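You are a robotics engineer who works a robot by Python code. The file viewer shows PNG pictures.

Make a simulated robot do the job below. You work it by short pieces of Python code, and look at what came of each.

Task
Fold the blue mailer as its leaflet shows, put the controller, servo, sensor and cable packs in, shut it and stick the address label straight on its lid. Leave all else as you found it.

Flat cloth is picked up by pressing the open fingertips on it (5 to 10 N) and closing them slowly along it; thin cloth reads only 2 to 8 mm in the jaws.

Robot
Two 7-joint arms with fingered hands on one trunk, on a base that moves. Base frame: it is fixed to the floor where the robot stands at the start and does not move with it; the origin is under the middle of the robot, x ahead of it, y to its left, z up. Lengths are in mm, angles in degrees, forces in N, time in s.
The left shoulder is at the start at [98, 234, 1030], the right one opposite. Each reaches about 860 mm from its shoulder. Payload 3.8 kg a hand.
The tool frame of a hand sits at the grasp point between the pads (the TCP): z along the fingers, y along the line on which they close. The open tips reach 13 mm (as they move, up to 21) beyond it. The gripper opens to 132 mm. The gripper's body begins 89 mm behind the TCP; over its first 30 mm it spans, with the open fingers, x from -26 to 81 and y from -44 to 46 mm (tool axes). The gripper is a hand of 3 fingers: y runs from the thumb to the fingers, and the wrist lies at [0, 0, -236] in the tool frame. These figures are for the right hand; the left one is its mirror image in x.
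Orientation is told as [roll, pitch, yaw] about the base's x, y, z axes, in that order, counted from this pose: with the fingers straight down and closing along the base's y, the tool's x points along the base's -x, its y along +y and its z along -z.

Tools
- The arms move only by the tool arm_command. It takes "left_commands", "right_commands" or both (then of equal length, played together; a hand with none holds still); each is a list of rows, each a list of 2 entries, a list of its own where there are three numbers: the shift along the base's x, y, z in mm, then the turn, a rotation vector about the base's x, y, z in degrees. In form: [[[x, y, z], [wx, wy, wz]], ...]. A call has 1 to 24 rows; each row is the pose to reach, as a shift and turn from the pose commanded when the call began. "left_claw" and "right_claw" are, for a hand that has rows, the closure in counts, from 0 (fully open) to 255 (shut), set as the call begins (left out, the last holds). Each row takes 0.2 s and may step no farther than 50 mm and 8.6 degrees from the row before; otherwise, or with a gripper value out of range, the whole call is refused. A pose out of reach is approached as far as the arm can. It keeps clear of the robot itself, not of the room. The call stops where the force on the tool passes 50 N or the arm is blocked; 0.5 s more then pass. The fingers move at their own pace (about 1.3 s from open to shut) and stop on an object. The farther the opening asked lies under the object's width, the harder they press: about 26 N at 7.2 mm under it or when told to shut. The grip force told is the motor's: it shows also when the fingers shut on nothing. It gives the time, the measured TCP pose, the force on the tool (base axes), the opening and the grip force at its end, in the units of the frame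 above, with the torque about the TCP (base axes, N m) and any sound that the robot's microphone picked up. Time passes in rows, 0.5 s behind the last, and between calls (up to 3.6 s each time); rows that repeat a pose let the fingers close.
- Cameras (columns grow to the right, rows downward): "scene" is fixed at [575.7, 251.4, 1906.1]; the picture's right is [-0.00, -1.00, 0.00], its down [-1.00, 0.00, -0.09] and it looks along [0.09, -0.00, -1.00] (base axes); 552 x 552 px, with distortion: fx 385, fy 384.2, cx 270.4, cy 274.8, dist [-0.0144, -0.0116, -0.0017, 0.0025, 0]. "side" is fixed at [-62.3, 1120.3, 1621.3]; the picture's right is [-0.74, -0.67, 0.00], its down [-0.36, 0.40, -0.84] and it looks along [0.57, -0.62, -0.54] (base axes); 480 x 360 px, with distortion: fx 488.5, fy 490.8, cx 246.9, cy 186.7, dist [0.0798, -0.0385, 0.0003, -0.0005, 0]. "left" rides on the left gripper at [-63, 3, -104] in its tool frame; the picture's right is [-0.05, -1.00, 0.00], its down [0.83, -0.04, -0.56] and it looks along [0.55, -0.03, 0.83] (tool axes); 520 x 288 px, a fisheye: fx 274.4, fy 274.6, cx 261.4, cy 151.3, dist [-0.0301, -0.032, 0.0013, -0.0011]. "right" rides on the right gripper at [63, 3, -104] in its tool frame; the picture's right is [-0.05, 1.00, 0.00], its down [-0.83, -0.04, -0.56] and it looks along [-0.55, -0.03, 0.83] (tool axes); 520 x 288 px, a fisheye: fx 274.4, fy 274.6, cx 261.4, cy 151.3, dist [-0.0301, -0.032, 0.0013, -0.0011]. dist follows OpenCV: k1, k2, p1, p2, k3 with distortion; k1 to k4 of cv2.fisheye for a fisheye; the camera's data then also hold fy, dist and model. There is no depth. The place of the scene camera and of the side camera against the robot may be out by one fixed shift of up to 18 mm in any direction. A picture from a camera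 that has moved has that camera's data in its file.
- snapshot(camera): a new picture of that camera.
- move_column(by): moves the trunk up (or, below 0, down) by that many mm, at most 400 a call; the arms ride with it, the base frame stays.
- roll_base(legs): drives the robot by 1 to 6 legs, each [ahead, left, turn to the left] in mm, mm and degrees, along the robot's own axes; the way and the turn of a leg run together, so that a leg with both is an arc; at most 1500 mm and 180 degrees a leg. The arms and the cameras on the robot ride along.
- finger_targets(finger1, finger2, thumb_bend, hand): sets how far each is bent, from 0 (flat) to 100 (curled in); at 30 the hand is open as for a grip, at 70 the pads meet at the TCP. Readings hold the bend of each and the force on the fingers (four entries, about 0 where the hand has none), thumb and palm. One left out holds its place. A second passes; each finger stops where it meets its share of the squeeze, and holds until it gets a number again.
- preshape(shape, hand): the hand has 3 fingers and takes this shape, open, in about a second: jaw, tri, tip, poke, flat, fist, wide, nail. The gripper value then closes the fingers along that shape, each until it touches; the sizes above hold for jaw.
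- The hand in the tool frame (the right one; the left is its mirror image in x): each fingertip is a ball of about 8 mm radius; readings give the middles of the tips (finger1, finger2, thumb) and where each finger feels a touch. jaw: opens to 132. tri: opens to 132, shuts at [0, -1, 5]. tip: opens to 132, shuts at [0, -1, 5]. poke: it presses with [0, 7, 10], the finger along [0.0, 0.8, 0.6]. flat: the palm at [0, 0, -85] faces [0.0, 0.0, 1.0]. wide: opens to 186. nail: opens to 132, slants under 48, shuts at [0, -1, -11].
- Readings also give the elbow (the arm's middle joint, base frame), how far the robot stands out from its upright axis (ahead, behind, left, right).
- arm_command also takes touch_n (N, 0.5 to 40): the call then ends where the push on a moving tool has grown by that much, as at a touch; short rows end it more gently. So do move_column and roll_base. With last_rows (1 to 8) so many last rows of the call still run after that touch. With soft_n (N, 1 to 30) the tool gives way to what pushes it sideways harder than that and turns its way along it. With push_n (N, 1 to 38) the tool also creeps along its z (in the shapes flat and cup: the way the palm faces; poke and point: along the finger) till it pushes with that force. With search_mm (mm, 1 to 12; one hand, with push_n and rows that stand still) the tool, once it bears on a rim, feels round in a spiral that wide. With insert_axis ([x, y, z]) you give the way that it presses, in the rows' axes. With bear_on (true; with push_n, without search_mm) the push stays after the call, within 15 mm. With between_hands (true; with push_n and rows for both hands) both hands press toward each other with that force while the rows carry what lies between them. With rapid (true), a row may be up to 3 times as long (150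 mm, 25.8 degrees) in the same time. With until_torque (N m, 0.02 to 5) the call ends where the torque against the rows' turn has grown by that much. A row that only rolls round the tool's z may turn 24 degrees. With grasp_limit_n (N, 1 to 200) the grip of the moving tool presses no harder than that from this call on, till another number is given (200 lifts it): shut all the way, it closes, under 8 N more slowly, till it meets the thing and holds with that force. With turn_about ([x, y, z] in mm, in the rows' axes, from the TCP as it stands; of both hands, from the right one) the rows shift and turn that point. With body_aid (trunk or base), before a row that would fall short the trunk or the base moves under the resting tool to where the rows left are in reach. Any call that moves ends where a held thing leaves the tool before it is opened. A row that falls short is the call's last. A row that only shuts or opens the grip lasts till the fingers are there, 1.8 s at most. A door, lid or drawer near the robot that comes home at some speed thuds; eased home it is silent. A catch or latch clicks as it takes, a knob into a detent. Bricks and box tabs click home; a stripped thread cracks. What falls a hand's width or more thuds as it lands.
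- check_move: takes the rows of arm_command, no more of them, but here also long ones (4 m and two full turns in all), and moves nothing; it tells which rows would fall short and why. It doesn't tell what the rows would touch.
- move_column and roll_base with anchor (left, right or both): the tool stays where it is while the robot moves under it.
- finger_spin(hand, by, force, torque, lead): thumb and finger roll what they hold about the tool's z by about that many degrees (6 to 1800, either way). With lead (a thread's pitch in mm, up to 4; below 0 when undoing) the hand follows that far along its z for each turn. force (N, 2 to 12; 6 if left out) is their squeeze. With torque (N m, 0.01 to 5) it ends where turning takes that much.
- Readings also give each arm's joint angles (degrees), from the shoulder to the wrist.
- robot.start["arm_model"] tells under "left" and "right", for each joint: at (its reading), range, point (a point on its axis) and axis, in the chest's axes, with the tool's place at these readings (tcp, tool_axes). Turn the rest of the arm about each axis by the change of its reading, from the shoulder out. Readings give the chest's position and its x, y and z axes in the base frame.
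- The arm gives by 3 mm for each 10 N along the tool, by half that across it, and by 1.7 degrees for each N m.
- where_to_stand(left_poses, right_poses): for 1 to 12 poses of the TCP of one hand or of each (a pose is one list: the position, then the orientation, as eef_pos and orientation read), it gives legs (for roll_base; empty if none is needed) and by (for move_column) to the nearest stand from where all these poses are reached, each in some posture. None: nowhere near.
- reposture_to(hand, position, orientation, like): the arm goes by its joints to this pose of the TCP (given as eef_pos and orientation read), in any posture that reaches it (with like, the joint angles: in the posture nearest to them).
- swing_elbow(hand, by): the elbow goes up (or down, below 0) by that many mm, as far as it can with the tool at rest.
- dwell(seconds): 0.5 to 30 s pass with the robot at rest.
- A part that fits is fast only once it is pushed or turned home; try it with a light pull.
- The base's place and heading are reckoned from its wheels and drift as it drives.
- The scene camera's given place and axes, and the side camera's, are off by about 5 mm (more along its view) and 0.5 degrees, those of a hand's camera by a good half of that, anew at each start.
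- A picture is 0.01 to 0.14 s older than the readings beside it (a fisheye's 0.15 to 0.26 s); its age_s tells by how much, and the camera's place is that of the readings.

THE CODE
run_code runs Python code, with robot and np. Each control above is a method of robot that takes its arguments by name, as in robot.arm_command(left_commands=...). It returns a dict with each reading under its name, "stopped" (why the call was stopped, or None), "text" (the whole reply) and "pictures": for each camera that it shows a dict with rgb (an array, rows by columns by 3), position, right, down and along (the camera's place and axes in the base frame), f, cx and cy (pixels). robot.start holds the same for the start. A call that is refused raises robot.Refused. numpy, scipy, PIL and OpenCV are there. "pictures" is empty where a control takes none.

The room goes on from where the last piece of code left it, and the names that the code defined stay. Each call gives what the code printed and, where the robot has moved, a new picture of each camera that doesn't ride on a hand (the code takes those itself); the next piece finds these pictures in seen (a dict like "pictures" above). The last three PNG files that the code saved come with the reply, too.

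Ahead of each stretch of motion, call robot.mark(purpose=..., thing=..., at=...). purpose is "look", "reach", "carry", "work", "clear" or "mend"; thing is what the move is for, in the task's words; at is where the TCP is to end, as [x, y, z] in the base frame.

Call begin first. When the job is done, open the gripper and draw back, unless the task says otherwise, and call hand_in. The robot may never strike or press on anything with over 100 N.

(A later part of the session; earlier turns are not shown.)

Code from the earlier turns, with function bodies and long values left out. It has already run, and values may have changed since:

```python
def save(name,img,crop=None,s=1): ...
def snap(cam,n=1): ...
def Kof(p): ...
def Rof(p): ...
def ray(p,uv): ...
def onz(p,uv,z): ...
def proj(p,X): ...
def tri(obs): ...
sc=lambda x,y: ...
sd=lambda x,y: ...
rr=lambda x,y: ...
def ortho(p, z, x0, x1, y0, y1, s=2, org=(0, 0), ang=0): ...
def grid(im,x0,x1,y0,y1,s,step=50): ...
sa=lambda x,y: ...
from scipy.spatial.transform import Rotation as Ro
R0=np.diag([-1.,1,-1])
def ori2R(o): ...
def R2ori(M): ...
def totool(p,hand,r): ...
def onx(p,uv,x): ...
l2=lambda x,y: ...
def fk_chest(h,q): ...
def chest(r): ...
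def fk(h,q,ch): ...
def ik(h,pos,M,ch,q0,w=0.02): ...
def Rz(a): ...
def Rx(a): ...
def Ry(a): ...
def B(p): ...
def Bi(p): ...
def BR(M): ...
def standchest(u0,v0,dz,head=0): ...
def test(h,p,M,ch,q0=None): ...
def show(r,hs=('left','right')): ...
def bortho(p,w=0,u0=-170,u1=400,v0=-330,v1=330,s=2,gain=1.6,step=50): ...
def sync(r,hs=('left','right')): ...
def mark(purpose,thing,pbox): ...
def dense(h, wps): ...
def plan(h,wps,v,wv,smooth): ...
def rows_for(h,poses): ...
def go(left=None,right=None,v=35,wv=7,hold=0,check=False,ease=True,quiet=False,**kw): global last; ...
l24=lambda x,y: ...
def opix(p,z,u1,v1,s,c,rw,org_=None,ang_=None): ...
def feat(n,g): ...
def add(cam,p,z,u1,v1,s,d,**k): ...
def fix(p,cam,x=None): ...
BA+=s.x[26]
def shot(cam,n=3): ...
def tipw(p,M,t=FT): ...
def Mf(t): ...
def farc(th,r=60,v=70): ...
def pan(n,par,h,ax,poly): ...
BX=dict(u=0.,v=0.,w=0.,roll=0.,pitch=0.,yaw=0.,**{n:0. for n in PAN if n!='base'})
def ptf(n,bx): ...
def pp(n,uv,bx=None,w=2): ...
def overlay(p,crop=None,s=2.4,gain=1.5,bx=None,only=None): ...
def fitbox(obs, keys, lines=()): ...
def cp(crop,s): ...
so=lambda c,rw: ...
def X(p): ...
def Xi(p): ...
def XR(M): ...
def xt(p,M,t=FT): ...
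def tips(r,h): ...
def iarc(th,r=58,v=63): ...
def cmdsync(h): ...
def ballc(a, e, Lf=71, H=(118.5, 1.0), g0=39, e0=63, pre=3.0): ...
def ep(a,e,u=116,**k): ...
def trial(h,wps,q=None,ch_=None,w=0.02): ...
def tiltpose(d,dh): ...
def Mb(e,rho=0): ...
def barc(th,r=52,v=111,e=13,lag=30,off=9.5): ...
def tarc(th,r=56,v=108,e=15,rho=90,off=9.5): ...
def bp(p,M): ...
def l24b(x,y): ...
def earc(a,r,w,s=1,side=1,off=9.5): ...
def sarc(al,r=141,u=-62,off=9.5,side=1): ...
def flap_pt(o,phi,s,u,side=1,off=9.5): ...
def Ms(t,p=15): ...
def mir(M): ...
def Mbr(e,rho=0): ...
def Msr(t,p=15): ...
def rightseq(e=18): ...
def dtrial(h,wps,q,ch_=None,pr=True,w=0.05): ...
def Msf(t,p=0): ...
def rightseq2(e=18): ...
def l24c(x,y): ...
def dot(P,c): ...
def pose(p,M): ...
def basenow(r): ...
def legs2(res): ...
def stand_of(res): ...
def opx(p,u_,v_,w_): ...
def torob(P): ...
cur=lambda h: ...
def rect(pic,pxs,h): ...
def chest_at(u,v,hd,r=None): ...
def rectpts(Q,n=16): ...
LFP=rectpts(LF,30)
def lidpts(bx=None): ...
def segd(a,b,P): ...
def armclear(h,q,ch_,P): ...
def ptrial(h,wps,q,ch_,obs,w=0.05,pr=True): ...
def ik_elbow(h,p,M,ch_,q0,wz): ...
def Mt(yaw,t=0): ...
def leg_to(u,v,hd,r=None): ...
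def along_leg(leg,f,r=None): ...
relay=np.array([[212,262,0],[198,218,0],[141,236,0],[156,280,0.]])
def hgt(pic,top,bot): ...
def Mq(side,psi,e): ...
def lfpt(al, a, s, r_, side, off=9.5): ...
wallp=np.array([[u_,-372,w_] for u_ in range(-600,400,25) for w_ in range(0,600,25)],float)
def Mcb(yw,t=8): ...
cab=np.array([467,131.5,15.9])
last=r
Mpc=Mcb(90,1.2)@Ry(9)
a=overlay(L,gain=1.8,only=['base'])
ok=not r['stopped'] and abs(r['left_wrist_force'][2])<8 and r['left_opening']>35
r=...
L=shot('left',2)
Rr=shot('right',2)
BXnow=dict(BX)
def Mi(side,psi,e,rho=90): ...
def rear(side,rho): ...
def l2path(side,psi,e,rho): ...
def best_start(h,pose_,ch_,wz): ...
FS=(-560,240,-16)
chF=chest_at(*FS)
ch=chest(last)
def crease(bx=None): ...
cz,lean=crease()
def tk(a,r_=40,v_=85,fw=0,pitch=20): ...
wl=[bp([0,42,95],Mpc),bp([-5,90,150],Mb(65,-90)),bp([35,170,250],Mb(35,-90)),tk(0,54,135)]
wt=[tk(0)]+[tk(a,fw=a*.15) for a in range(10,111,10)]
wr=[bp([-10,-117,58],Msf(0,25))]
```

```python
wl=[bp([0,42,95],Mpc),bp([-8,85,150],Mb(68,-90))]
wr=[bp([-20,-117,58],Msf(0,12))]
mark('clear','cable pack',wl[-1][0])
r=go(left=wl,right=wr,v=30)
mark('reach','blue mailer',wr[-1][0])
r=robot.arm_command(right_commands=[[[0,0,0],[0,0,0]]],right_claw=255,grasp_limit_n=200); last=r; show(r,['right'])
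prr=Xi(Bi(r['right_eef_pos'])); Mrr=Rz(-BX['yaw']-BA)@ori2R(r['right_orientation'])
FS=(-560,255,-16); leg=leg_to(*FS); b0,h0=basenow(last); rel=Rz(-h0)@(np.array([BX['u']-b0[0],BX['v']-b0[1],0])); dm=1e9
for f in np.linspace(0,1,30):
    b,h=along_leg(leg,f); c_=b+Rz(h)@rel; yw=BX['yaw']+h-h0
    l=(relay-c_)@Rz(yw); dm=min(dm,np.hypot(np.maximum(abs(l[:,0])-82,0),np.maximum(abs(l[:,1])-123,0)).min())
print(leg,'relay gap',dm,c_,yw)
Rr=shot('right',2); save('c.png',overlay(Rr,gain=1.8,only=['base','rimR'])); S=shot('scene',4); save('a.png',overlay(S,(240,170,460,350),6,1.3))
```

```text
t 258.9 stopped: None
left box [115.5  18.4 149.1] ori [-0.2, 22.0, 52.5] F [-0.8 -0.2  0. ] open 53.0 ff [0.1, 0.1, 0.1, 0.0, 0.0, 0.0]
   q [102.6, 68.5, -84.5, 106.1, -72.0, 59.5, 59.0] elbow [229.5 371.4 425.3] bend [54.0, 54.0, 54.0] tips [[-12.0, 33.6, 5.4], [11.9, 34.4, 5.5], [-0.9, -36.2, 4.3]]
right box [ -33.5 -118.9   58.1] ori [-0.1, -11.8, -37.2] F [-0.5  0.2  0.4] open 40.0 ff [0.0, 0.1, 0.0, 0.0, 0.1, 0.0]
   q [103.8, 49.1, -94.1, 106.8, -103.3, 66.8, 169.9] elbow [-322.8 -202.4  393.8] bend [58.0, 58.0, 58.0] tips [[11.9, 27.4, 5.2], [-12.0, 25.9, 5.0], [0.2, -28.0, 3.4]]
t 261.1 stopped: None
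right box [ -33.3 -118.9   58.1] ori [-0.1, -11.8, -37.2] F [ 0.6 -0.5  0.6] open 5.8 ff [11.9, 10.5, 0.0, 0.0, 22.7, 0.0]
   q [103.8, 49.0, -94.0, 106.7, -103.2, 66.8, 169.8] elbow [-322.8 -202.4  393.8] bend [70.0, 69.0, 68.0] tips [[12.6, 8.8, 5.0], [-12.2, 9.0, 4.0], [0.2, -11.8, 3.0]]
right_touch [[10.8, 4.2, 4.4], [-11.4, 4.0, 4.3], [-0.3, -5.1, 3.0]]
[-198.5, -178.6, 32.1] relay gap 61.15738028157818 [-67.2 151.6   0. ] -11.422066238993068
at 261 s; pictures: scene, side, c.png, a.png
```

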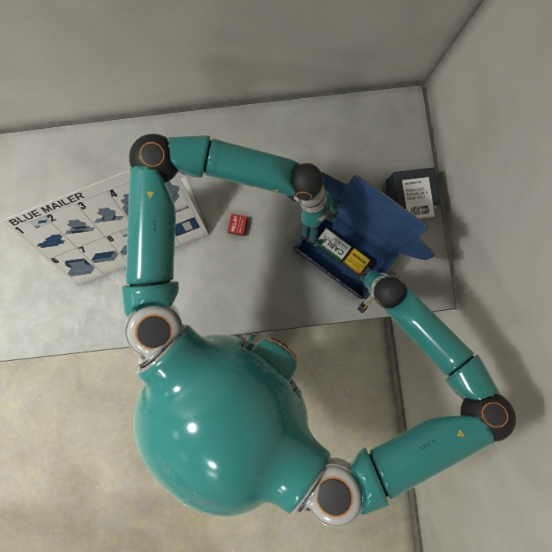

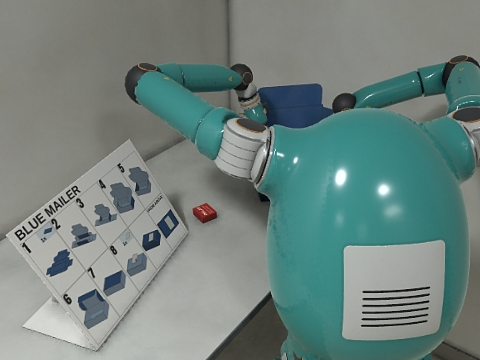

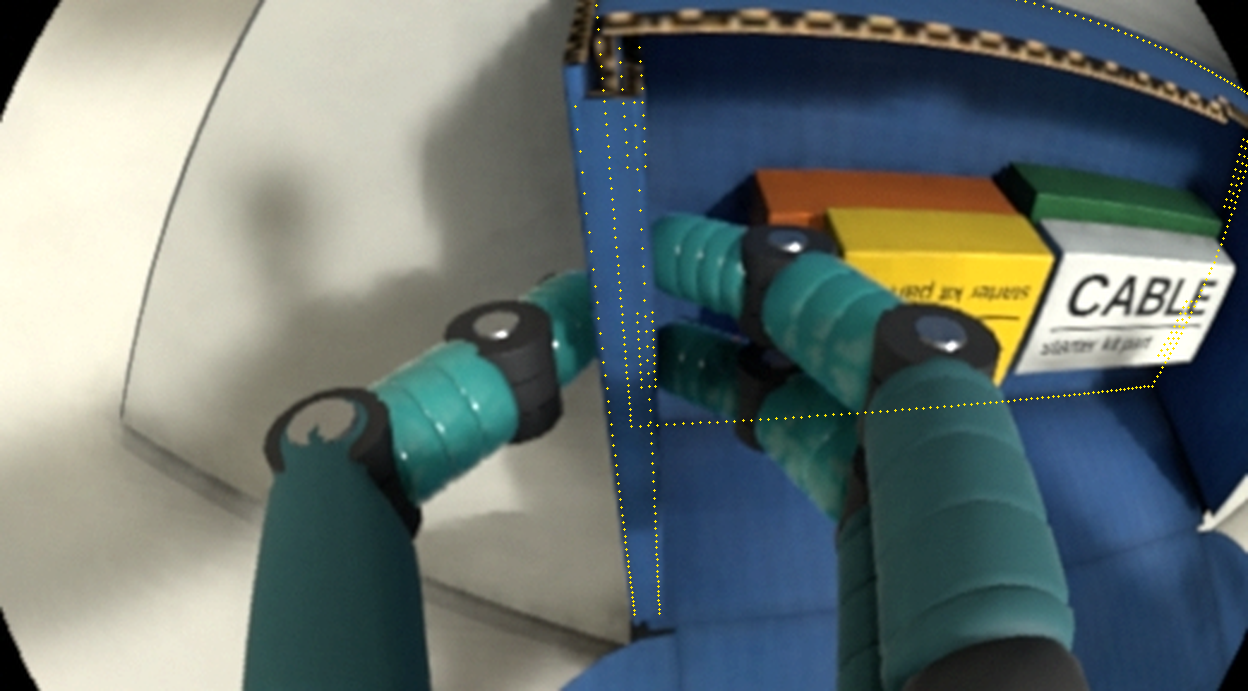

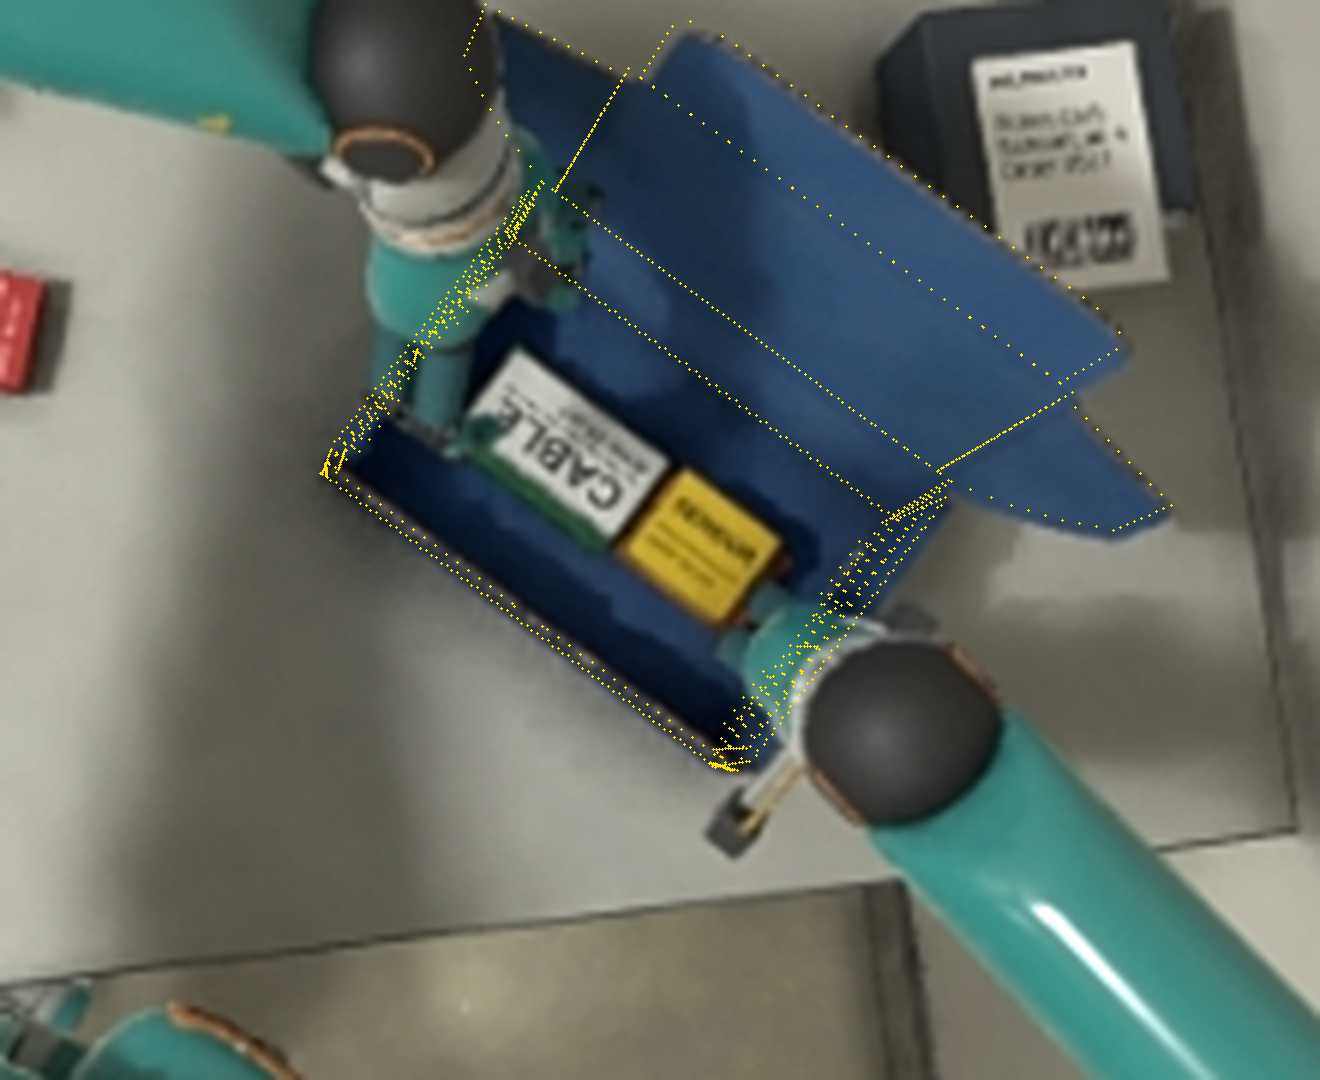

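```python
mark('carry','blue mailer',c_+Rz(yw)@prr)
r=robot.roll_base(legs=[leg]); last=r; sync(r); show(r); print(basenow(r)); print([l for l in r['text'].split('\n') if not l.startswith(('left_','right_'))])
Z=Rz(-BA)@ori2R(r['right_orientation'])@Mrr.T; yw=np.degrees(np.arctan2(Z[1,0],Z[0,0])); c_=Bi(r['right_eef_pos'])-Rz(yw)@prr; BX.update(u=c_[0],v=c_[1],yaw=yw); print(BX)
S=shot('scene',4); L=shot('left',3); Rr=shot('right',3)
save('a.png',overlay(S,(190,230,410,370),6,1.3)); save('b.png',np.vstack([overlay(L,gain=1.6,only=['base','front','lid','rimR']),overlay(Rr,gain=1.6,only=['base','rimR','front'])]))
```

```text
t 263.4 stopped: None
left box [-56.2 233.1 149.7] ori [0.0, 21.9, 84.2] F [0.4 0.1 0.1] open 53.0 ff [0.1, 0.0, 0.1, 0.1, 0.1, 0.1]
   q [102.6, 68.5, -84.6, 106.0, -72.0, 59.6, 59.0] elbow [-138.2  594.2  426. ] bend [54.0, 54.0, 54.0] tips [[-12.0, 33.6, 5.4], [11.9, 34.4, 5.5], [-0.9, -36.2, 4.3]]
right box [-110.7   38.6   57.3] ori [0.0, -11.7, -5.6] F [-0.7 -1.   0. ] open 5.5 ff [12.8, 11.6, 0.1, 0.0, 24.8, 0.0]
   q [103.8, 49.1, -94.0, 106.8, -103.2, 66.8, 169.9] elbow [-308.7 -185.9  396.7] bend [69.0, 70.0, 68.0] tips [[11.8, 9.2, 4.7], [-12.6, 8.1, 5.1], [0.1, -10.5, 3.7]]
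right_touch [[11.7, 5.3, 4.9], [-11.6, 2.7, 4.0], [0.0, -6.7, 3.7]]
(array([-559.8,  253.9]), np.float64(-16.169049776644737))
['t: 263.4', 'trunk travel left (down, up): [-440.0, 41.0]', 'robot x, y, heading: [85.4, 284.8, -9.8]', 'stands out: [558.0, 280.0, 517.0, 423.0]', 'chest position: [103.5, 283.0, 1144.5]', 'chest axes: [[0.9407, -0.1648, -0.2964], [0.1723, 0.985, -0.0007], [0.2921, -0.0505, 0.9551]]']
{'u': np.float64(-66.13968260572267), 'v': np.float64(148.21206410419185), 'w': 0, 'roll': 0, 'pitch': 0, 'yaw': np.float64(-11.901616609818594), 'front': 84, 'back': 83.5, 'lid': 2.5, 'tuck': 0.0, 'feL': 90, 'beL': 89, 'outL': 90, 'rimL': 90, 'inL': 90, 'lfL': 0.0, 'feR': 91, 'beR': 92, 'outR': 90, 'rimR': 90, 'inR': 90, 'lfR': 0.0}
at 263 s; pictures: scene, side, a.png, b.png
```

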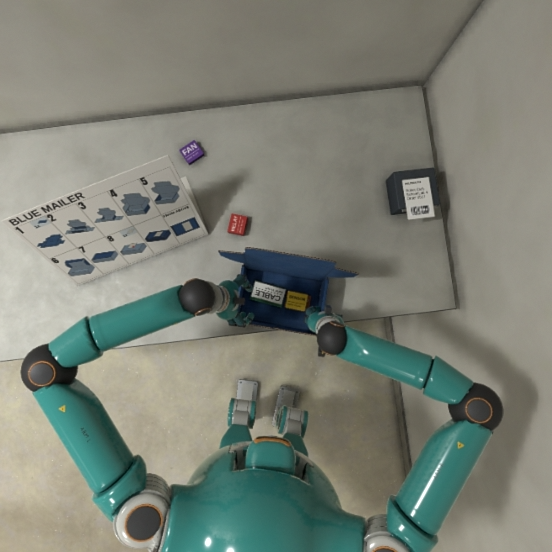

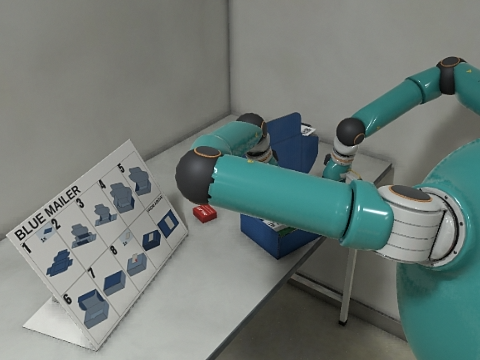

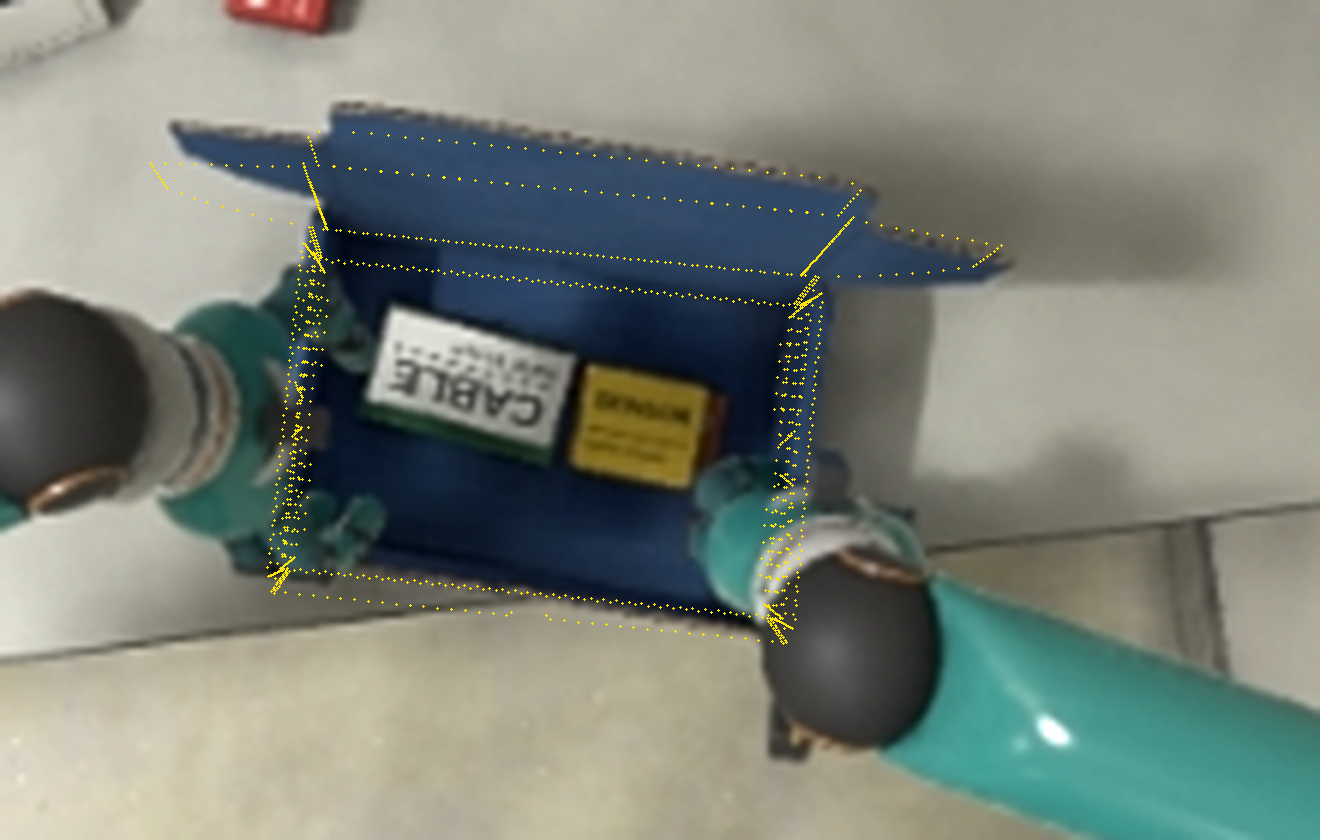

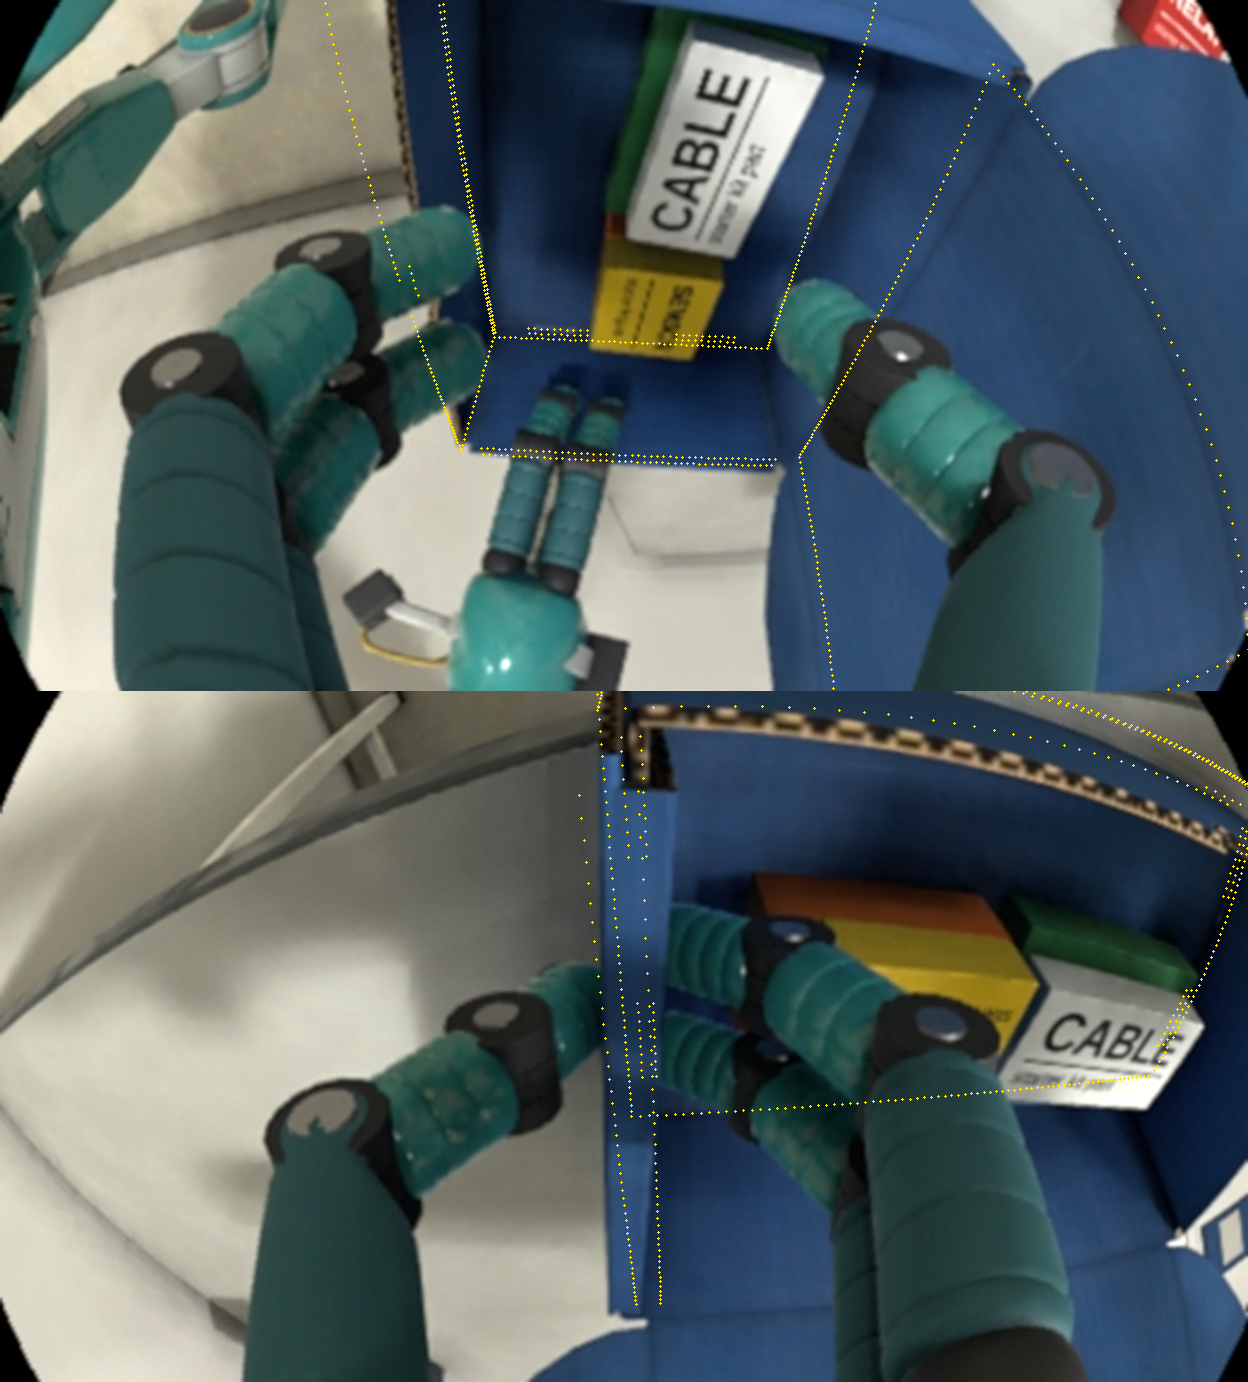

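```python
c6b=cp((190,230),6)
fitbox([(L,'lid',(152,110),l24(1031,96)),(L,'rimR',(-73,-196),l24(470,451)),(L,'rimR',(73,-196),l24(778,470)),(L,'front',(-151.6,-118),l24(460,446)),(Rr,'rimR',(73,-196),l24b(610,1313)),(Rr,'rimR',(-73,-203),l24b(672,790)),(Rr,'lid',(152,110),l24b(1190,1243)),
  (S,'lfL',(271.5,175.7),c6b(170,124)),(S,'lfR',(271.5,-175.7),c6b(1013,260))],['u','v','yaw','back','lid','front'])
for nm,pxs,h in(('cable',[(392,305),(576,355),(556,450),(365,400)],36),('ctl',[(360,412),(548,465)],21),('sensor',[(585,365),(710,387),(690,490),(568,467)],42),('servo',[(727,397),(712,465)],23)):
    print(nm,Xi(Bi(onz(S,[c6b(*p) for p in pxs],780+h)))[:,:2].round().tolist())
save('a.png',overlay(S,(190,230,410,370),6,1.3)); save('b.png',np.vstack([overlay(L,gain=1.6,only=['base','front','lid','rimR']),overlay(Rr,gain=1.6,only=['base','rimR','front'])]))
cz,lean=crease(); print(cz,lean)
```

```text
{'u': -59.2, 'v': 145.7, 'yaw': -15.6, 'back': 82.0, 'lid': 5.6, 'front': 84.5} res [ -0.4   0.2   4.4  -0.3  -4.3  -0.2  -0.    0.1   2.7  -3.7  -0.    0.2 -11.4  -0.8   0.3  -0.    0.5   0.1]
cable [[42.0, 82.0], [33.0, -8.0], [-13.0, -6.0], [-5.0, 87.0]]
ctl [[-10.0, 90.0], [-21.0, -4.0]]
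sensor [[29.0, -13.0], [28.0, -73.0], [-22.0, -72.0], [-20.0, -13.0]]
servo [[26.0, -84.0], [-8.0, -82.0]]
[ 93.6   0.  225.1] 2.373468121876633
at 263 s; pictures: a.png, b.png
```

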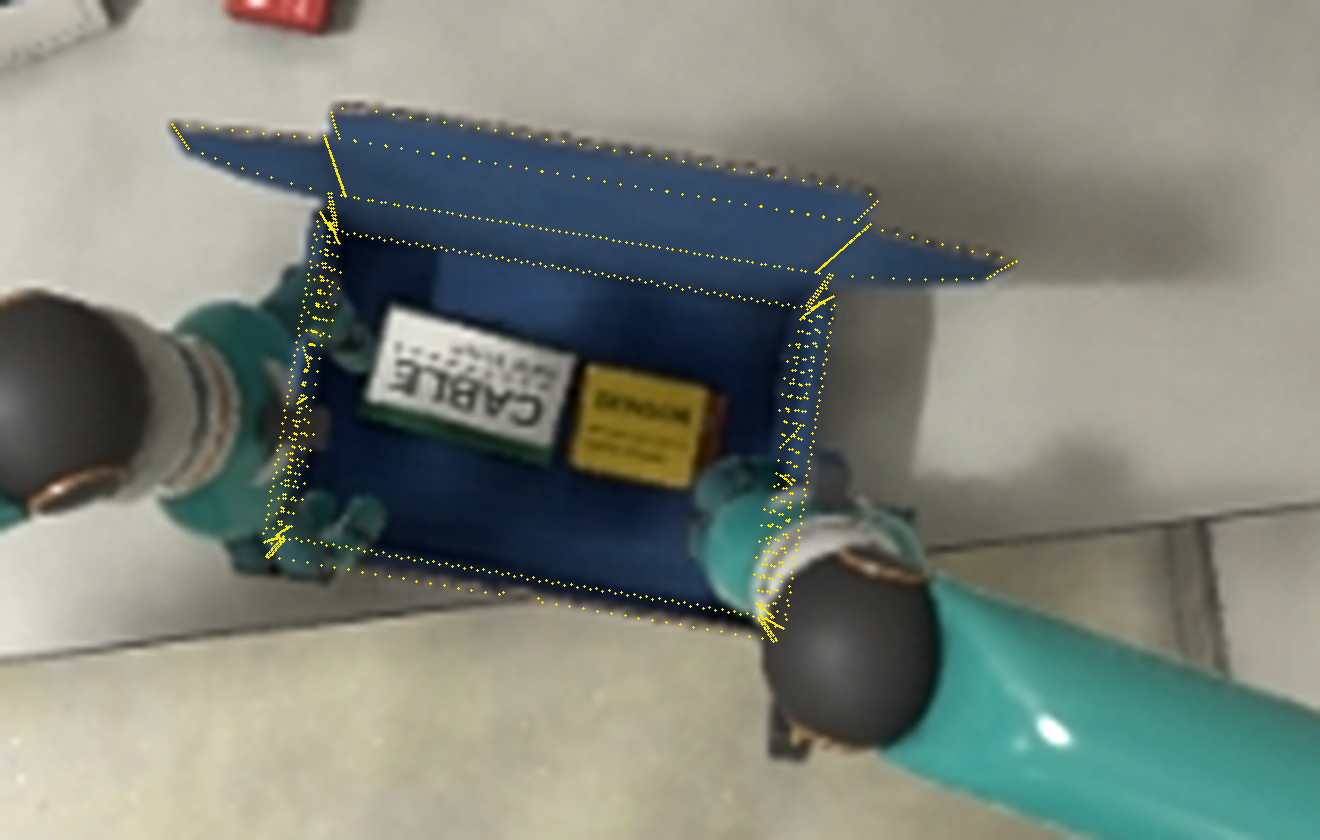

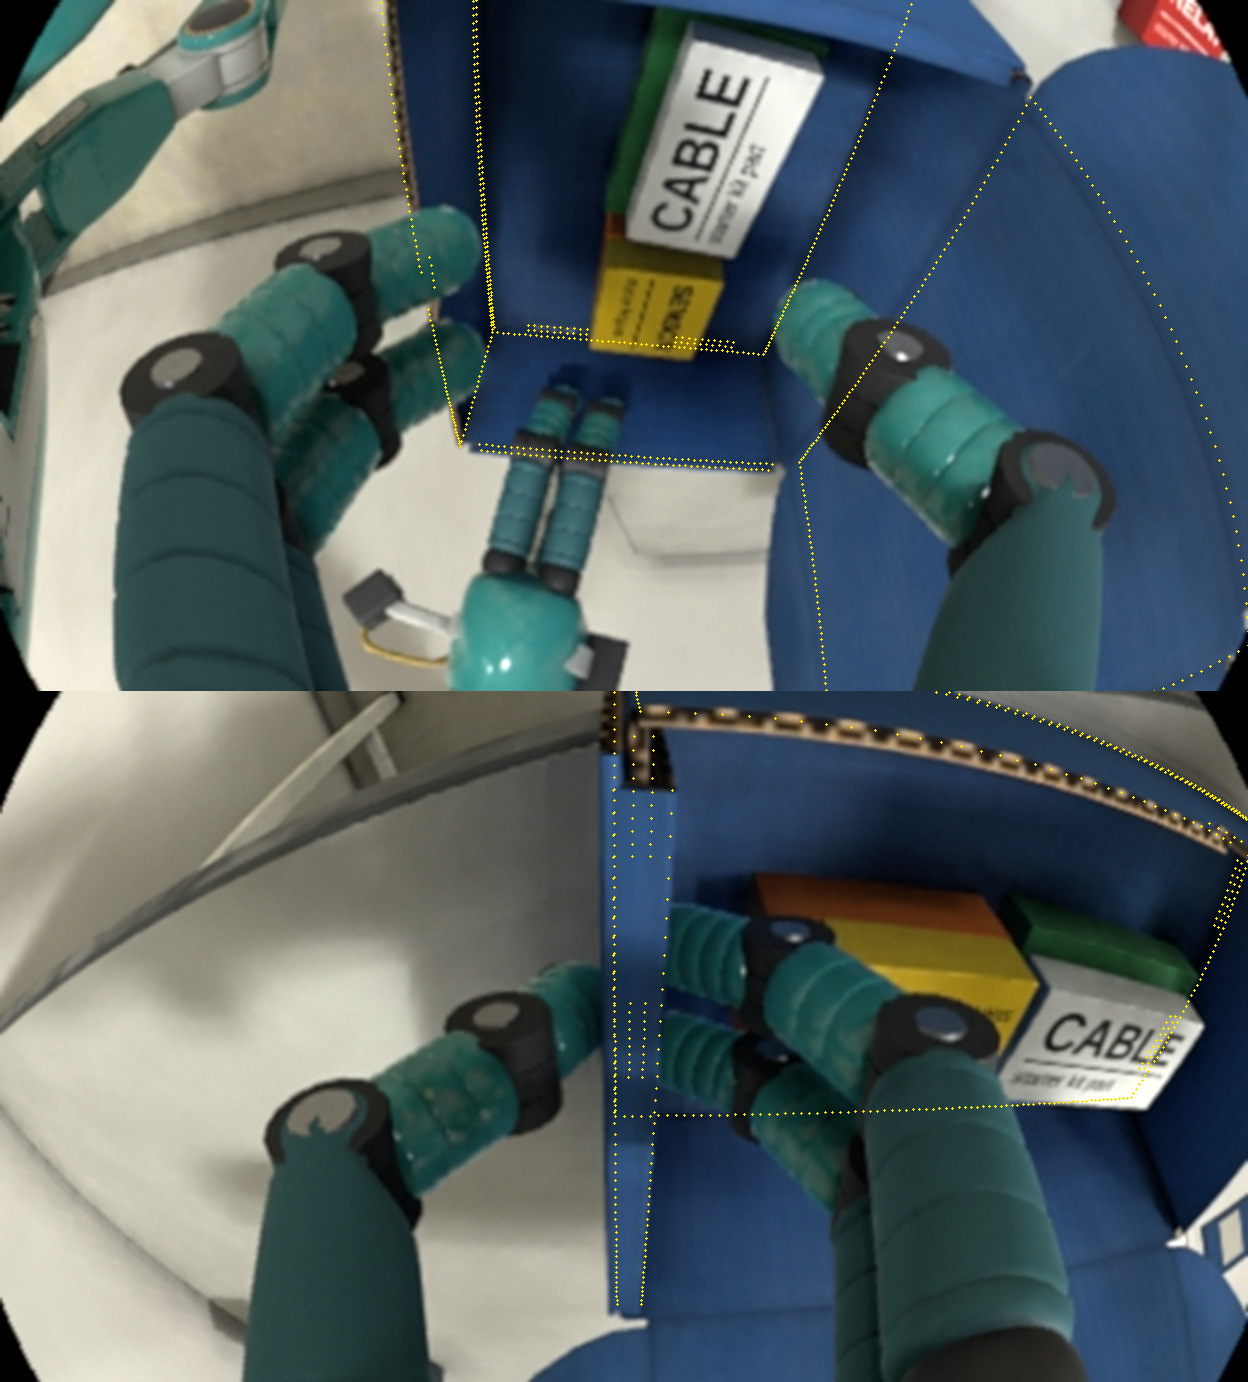

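```python
ch=chest(last)
wl=[bp([5,125,205],Mb(52,-90)),bp([55,165,272],Mb(30,-90)),tk(0,56,140),tk(0,47,112)]
wt=[tk(0)]+[tk(a,fw=a*.15) for a in range(12,109,12)]
ptrial('left',[cur('left')]+wl+wt[::3],last['left_joint angles'],ch,{'leaf':LFP,'lid':lidpts()})
for p,M in wl: print(Xi(p+M@[0,-36,4]).round(),Xi(p+M@[0,34,5]).round(),'cam',Xi(p+M@[-72,3,-104]).round())
go(left=wl+wt[:1],check=True,v=30); go(left=wl[-1:]+wt,check=True,v=60,wv=15)
```

```text
[-56. 233. 150.] [103.  69. -85. 106. -72.  60.  59.] 0.0 wr [-38. 319. 369.] el [-141.  595.  423.] {'leaf': 260, 'lid': 69}
[-21. 265. 205.] [ 94.  77. -74.  97. -52.  62.  33.] 0.0 wr [ 19. 405. 391.] el [-164.  641.  412.] {'leaf': 231, 'lid': 65}
[ 38. 290. 272.] [ 86.  74. -63.  75. -30.  72.  12.] 0.0 wr [ 93. 487. 390.] el [-162.  642.  384.] {'leaf': 166, 'lid': 74}
[ 72. 258. 282.] [ 86.  64. -60.  59. -24.  78.   8.] 0.0 wr [135. 471. 363.] el [-137.  595.  359.] {'leaf': 120, 'lid': 82}
[ 64. 231. 273.] [ 86.  62. -61.  62. -25.  73.   9.] 0.0 wr [127. 444. 354.] el [-134.  589.  354.] {'leaf': 128, 'lid': 53}
[ 57. 206. 266.] [ 86.  61. -61.  65. -26.  69.  10.] 0.0 wr [120. 418. 347.] el [-131.  581.  349.] {'leaf': 137, 'lid': 25}
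[ 27. 214. 259.] [ 70.  70. -49.  90. -31.  46. -19.] 0.0 wr [ 42. 440. 325.] el [-171.  650.  325.] {'leaf': 151, 'lid': 25}
[  7. 220. 238.] [ 49.  65. -31. 100. -36.  36. -58.] 0.0 wr [ -8. 454. 262.] el [-211.  673.  251.] {'leaf': 192, 'lid': 43}
[  2. 221. 211.] [  37.   47.  -16.   94.  -40.   45. -102.] 0.0 wr [-12. 455. 184.] el [-250.  633.  154.] {'leaf': 161, 'lid': 35}
[ 41. 123. 202.] [-29. 122. 201.] cam [  2. 246. 243.]
[ 91. 162. 270.] [ 21. 161. 269.] cam [ 52. 291. 262.]
[132. 140. 280.] [ 62. 139. 282.] cam [ 92. 266. 251.]
[132. 112. 271.] [ 62. 111. 273.] cam [ 91. 238. 242.]
every row is in reach
left fingertips at the last pose, as now bent (base frame): [[669.0, 309.0, 1036.0], [669.0, 301.0, 1058.0], [738.0, 295.0, 1044.0]]
every row is in reach
left fingertips at the last pose, as now bent (base frame): [[670.0, 309.0, 964.0], [648.0, 304.0, 957.0], [636.0, 312.0, 1026.0]]
at 263 s; pictures: scene, side
```

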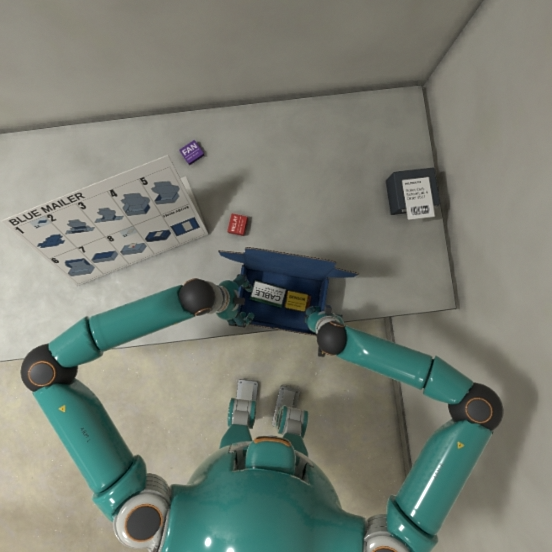

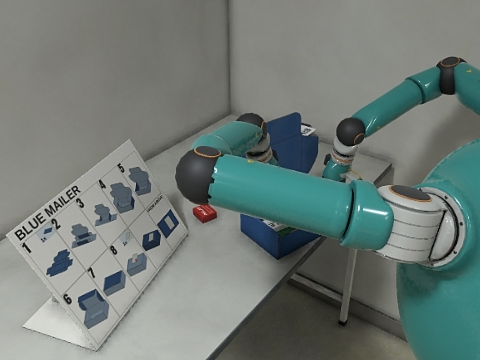

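```python
mark('reach','blue mailer',wt[0][0])
r=go(left=wl+wt[:1],v=28,wv=7); print(tips(r,'left'))
L=shot('left',3); S=shot('scene',4); save('b.png',overlay(L,gain=1.4,only=['tuck','lid','lfL'])); save('a.png',overlay(S,(190,230,410,370),6,1.3))
```

```text
t 266.2 stopped: None
left box [ 56.7 204.9 268.1] ori [7.2, 69.7, 87.5] F [ 0.6  0.  -0.1] open 53.0 ff [0.0, 0.0, 0.0, 0.0, 0.0, 0.0]
   q [86.2, 60.4, -61.1, 64.2, -25.9, 69.8, 10.7] elbow [-129.8  580.3  348.6] bend [54.0, 54.0, 54.0] tips [[-12.0, 33.6, 5.4], [11.9, 34.4, 5.5], [-0.9, -36.2, 4.3]]
right_touch [[12.2, 5.3, 4.9], [-10.3, 3.1, 3.6], [0.4, -6.4, 4.1]]
[[ 61.5  87.2 256.4]
 [ 61.7  78.9 278.9]
 [131.7  84.5 264.2]]
at 266 s; pictures: scene, side, b.png, a.png
```

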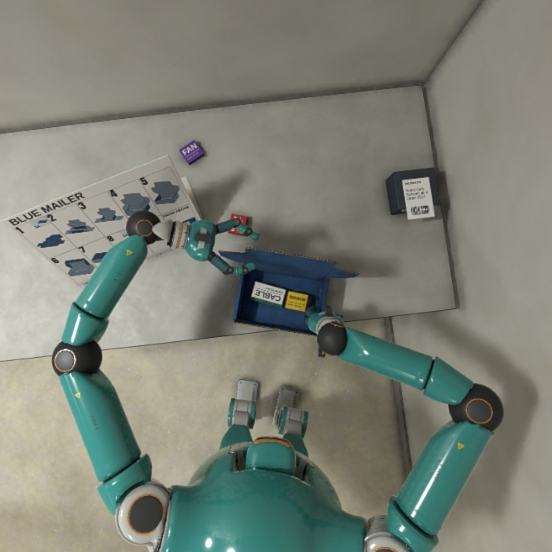

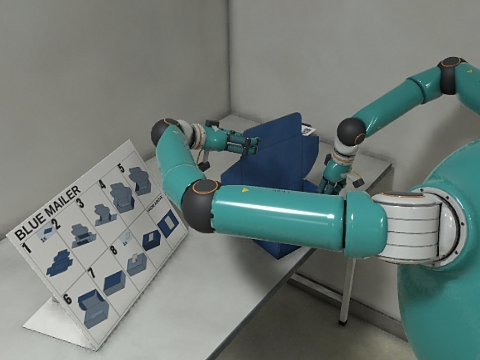

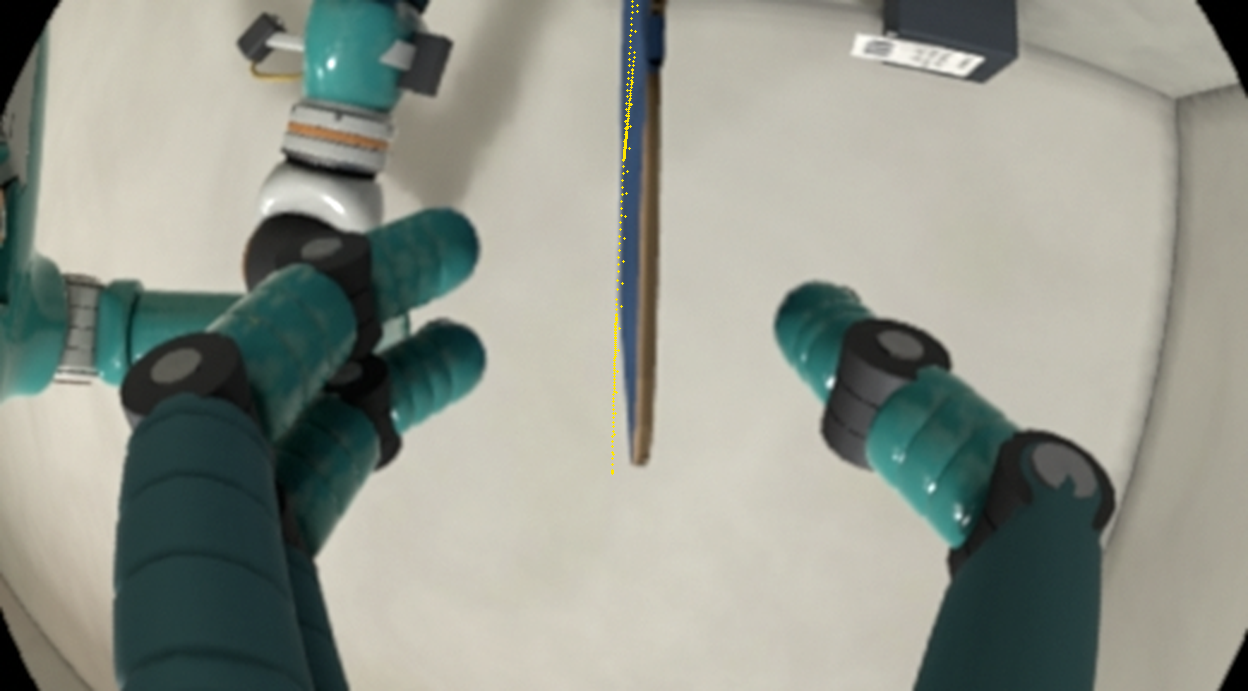

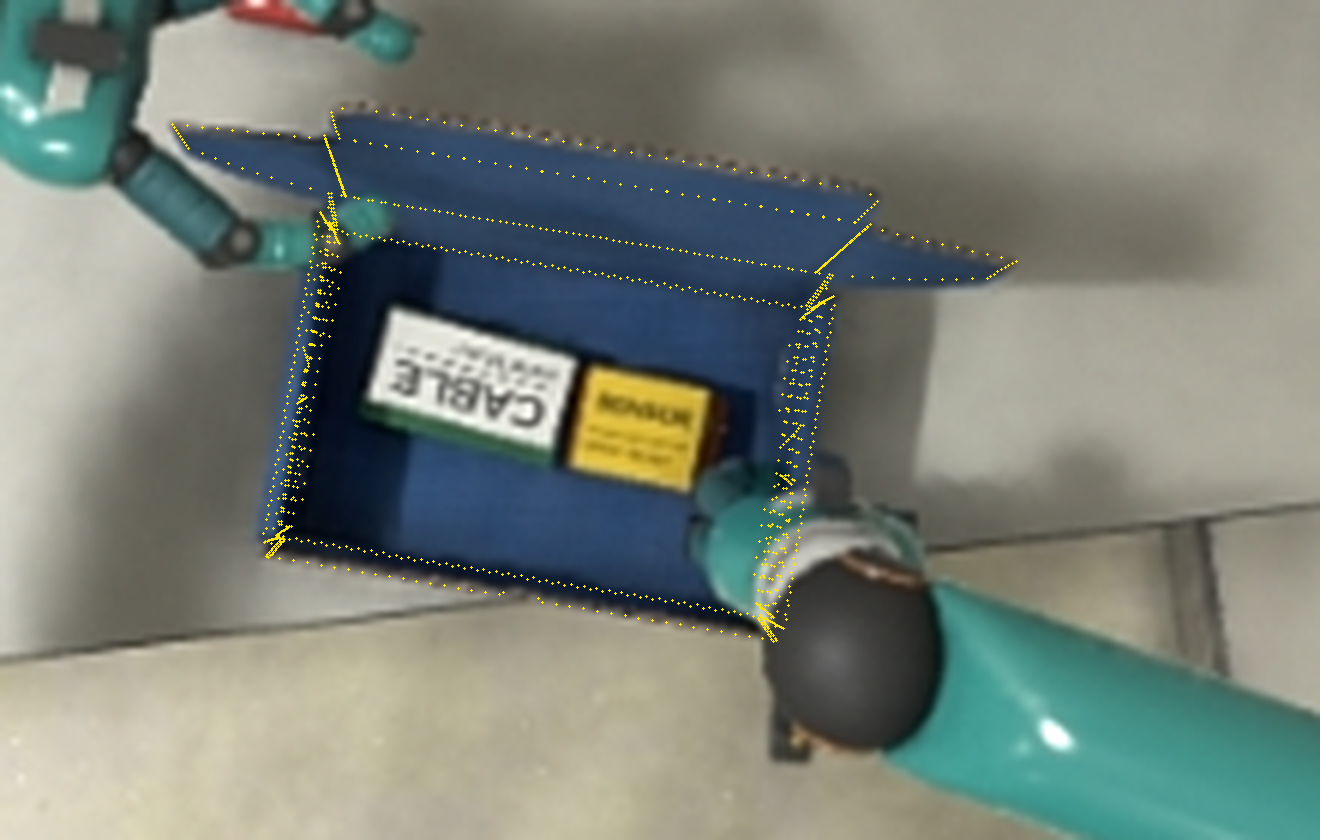

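```python
mark('work','blue mailer',tk(106,42,fw=14)[0])
r=go(left=[xt(Xi(wt[0][0]+wt[0][1]@[0,0,4])+[1.5,0,0],Rz(-BX['yaw'])@wt[0][1],np.array([0,0,4.]))],hold=4,left_claw=255,grasp_limit_n=200)
print(r['left_finger forces'],r['left_opening'])
if r['left_opening']<8 and max(r['left_finger forces'])>12:
    wt2=[(lambda pm:(pm[0]+[0,0,a/106*.8],pm[1]))(tk(a,40.5,fw=a*.13)) for a in(12,24,36,48,60,72,84,96,106)]
    r=go(left=wt2,v=12,wv=7,hold=1); show(r,['right']); print(r['left_moment'])
BX.update(tuck=100,back=85,lid=6)
L=shot('left',3); S=shot('scene',4); D=shot('side',4); save('b.png',overlay(L,gain=1.4,only=['tuck','lid','lfL'])); save('a.png',overlay(S,(190,230,410,370),6,1.3)); save('c.png',overlay(D,(200,90,380,270),5,1.5,only=['tuck','lid','lfL','lfR']))
```

```text
t 267.7 stopped: None
left box [ 56.3 204.  267. ] ori [7.2, 69.7, 87.5] F [-0.1  0.  -0.1] open 16.3 ff [0.0, 0.1, 0.1, 0.0, 0.0, 0.1]
   q [86.1, 60.4, -61.1, 64.1, -25.9, 69.8, 10.6] elbow [-133.1  578.8  352.9] bend [65.0, 65.0, 65.0] tips [[-12.1, 16.6, 4.8], [12.2, 17.7, 4.9], [-0.1, -17.4, 4.2]]
right_touch [[11.2, 5.1, 5.3], [-11.3, 3.0, 4.1], [0.7, -6.1, 4.6]]
[0.0, 0.1, 0.1, 0.0, 0.0, 0.1] 16.3
at 268 s; pictures: scene, side, b.png, a.png, c.png
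```

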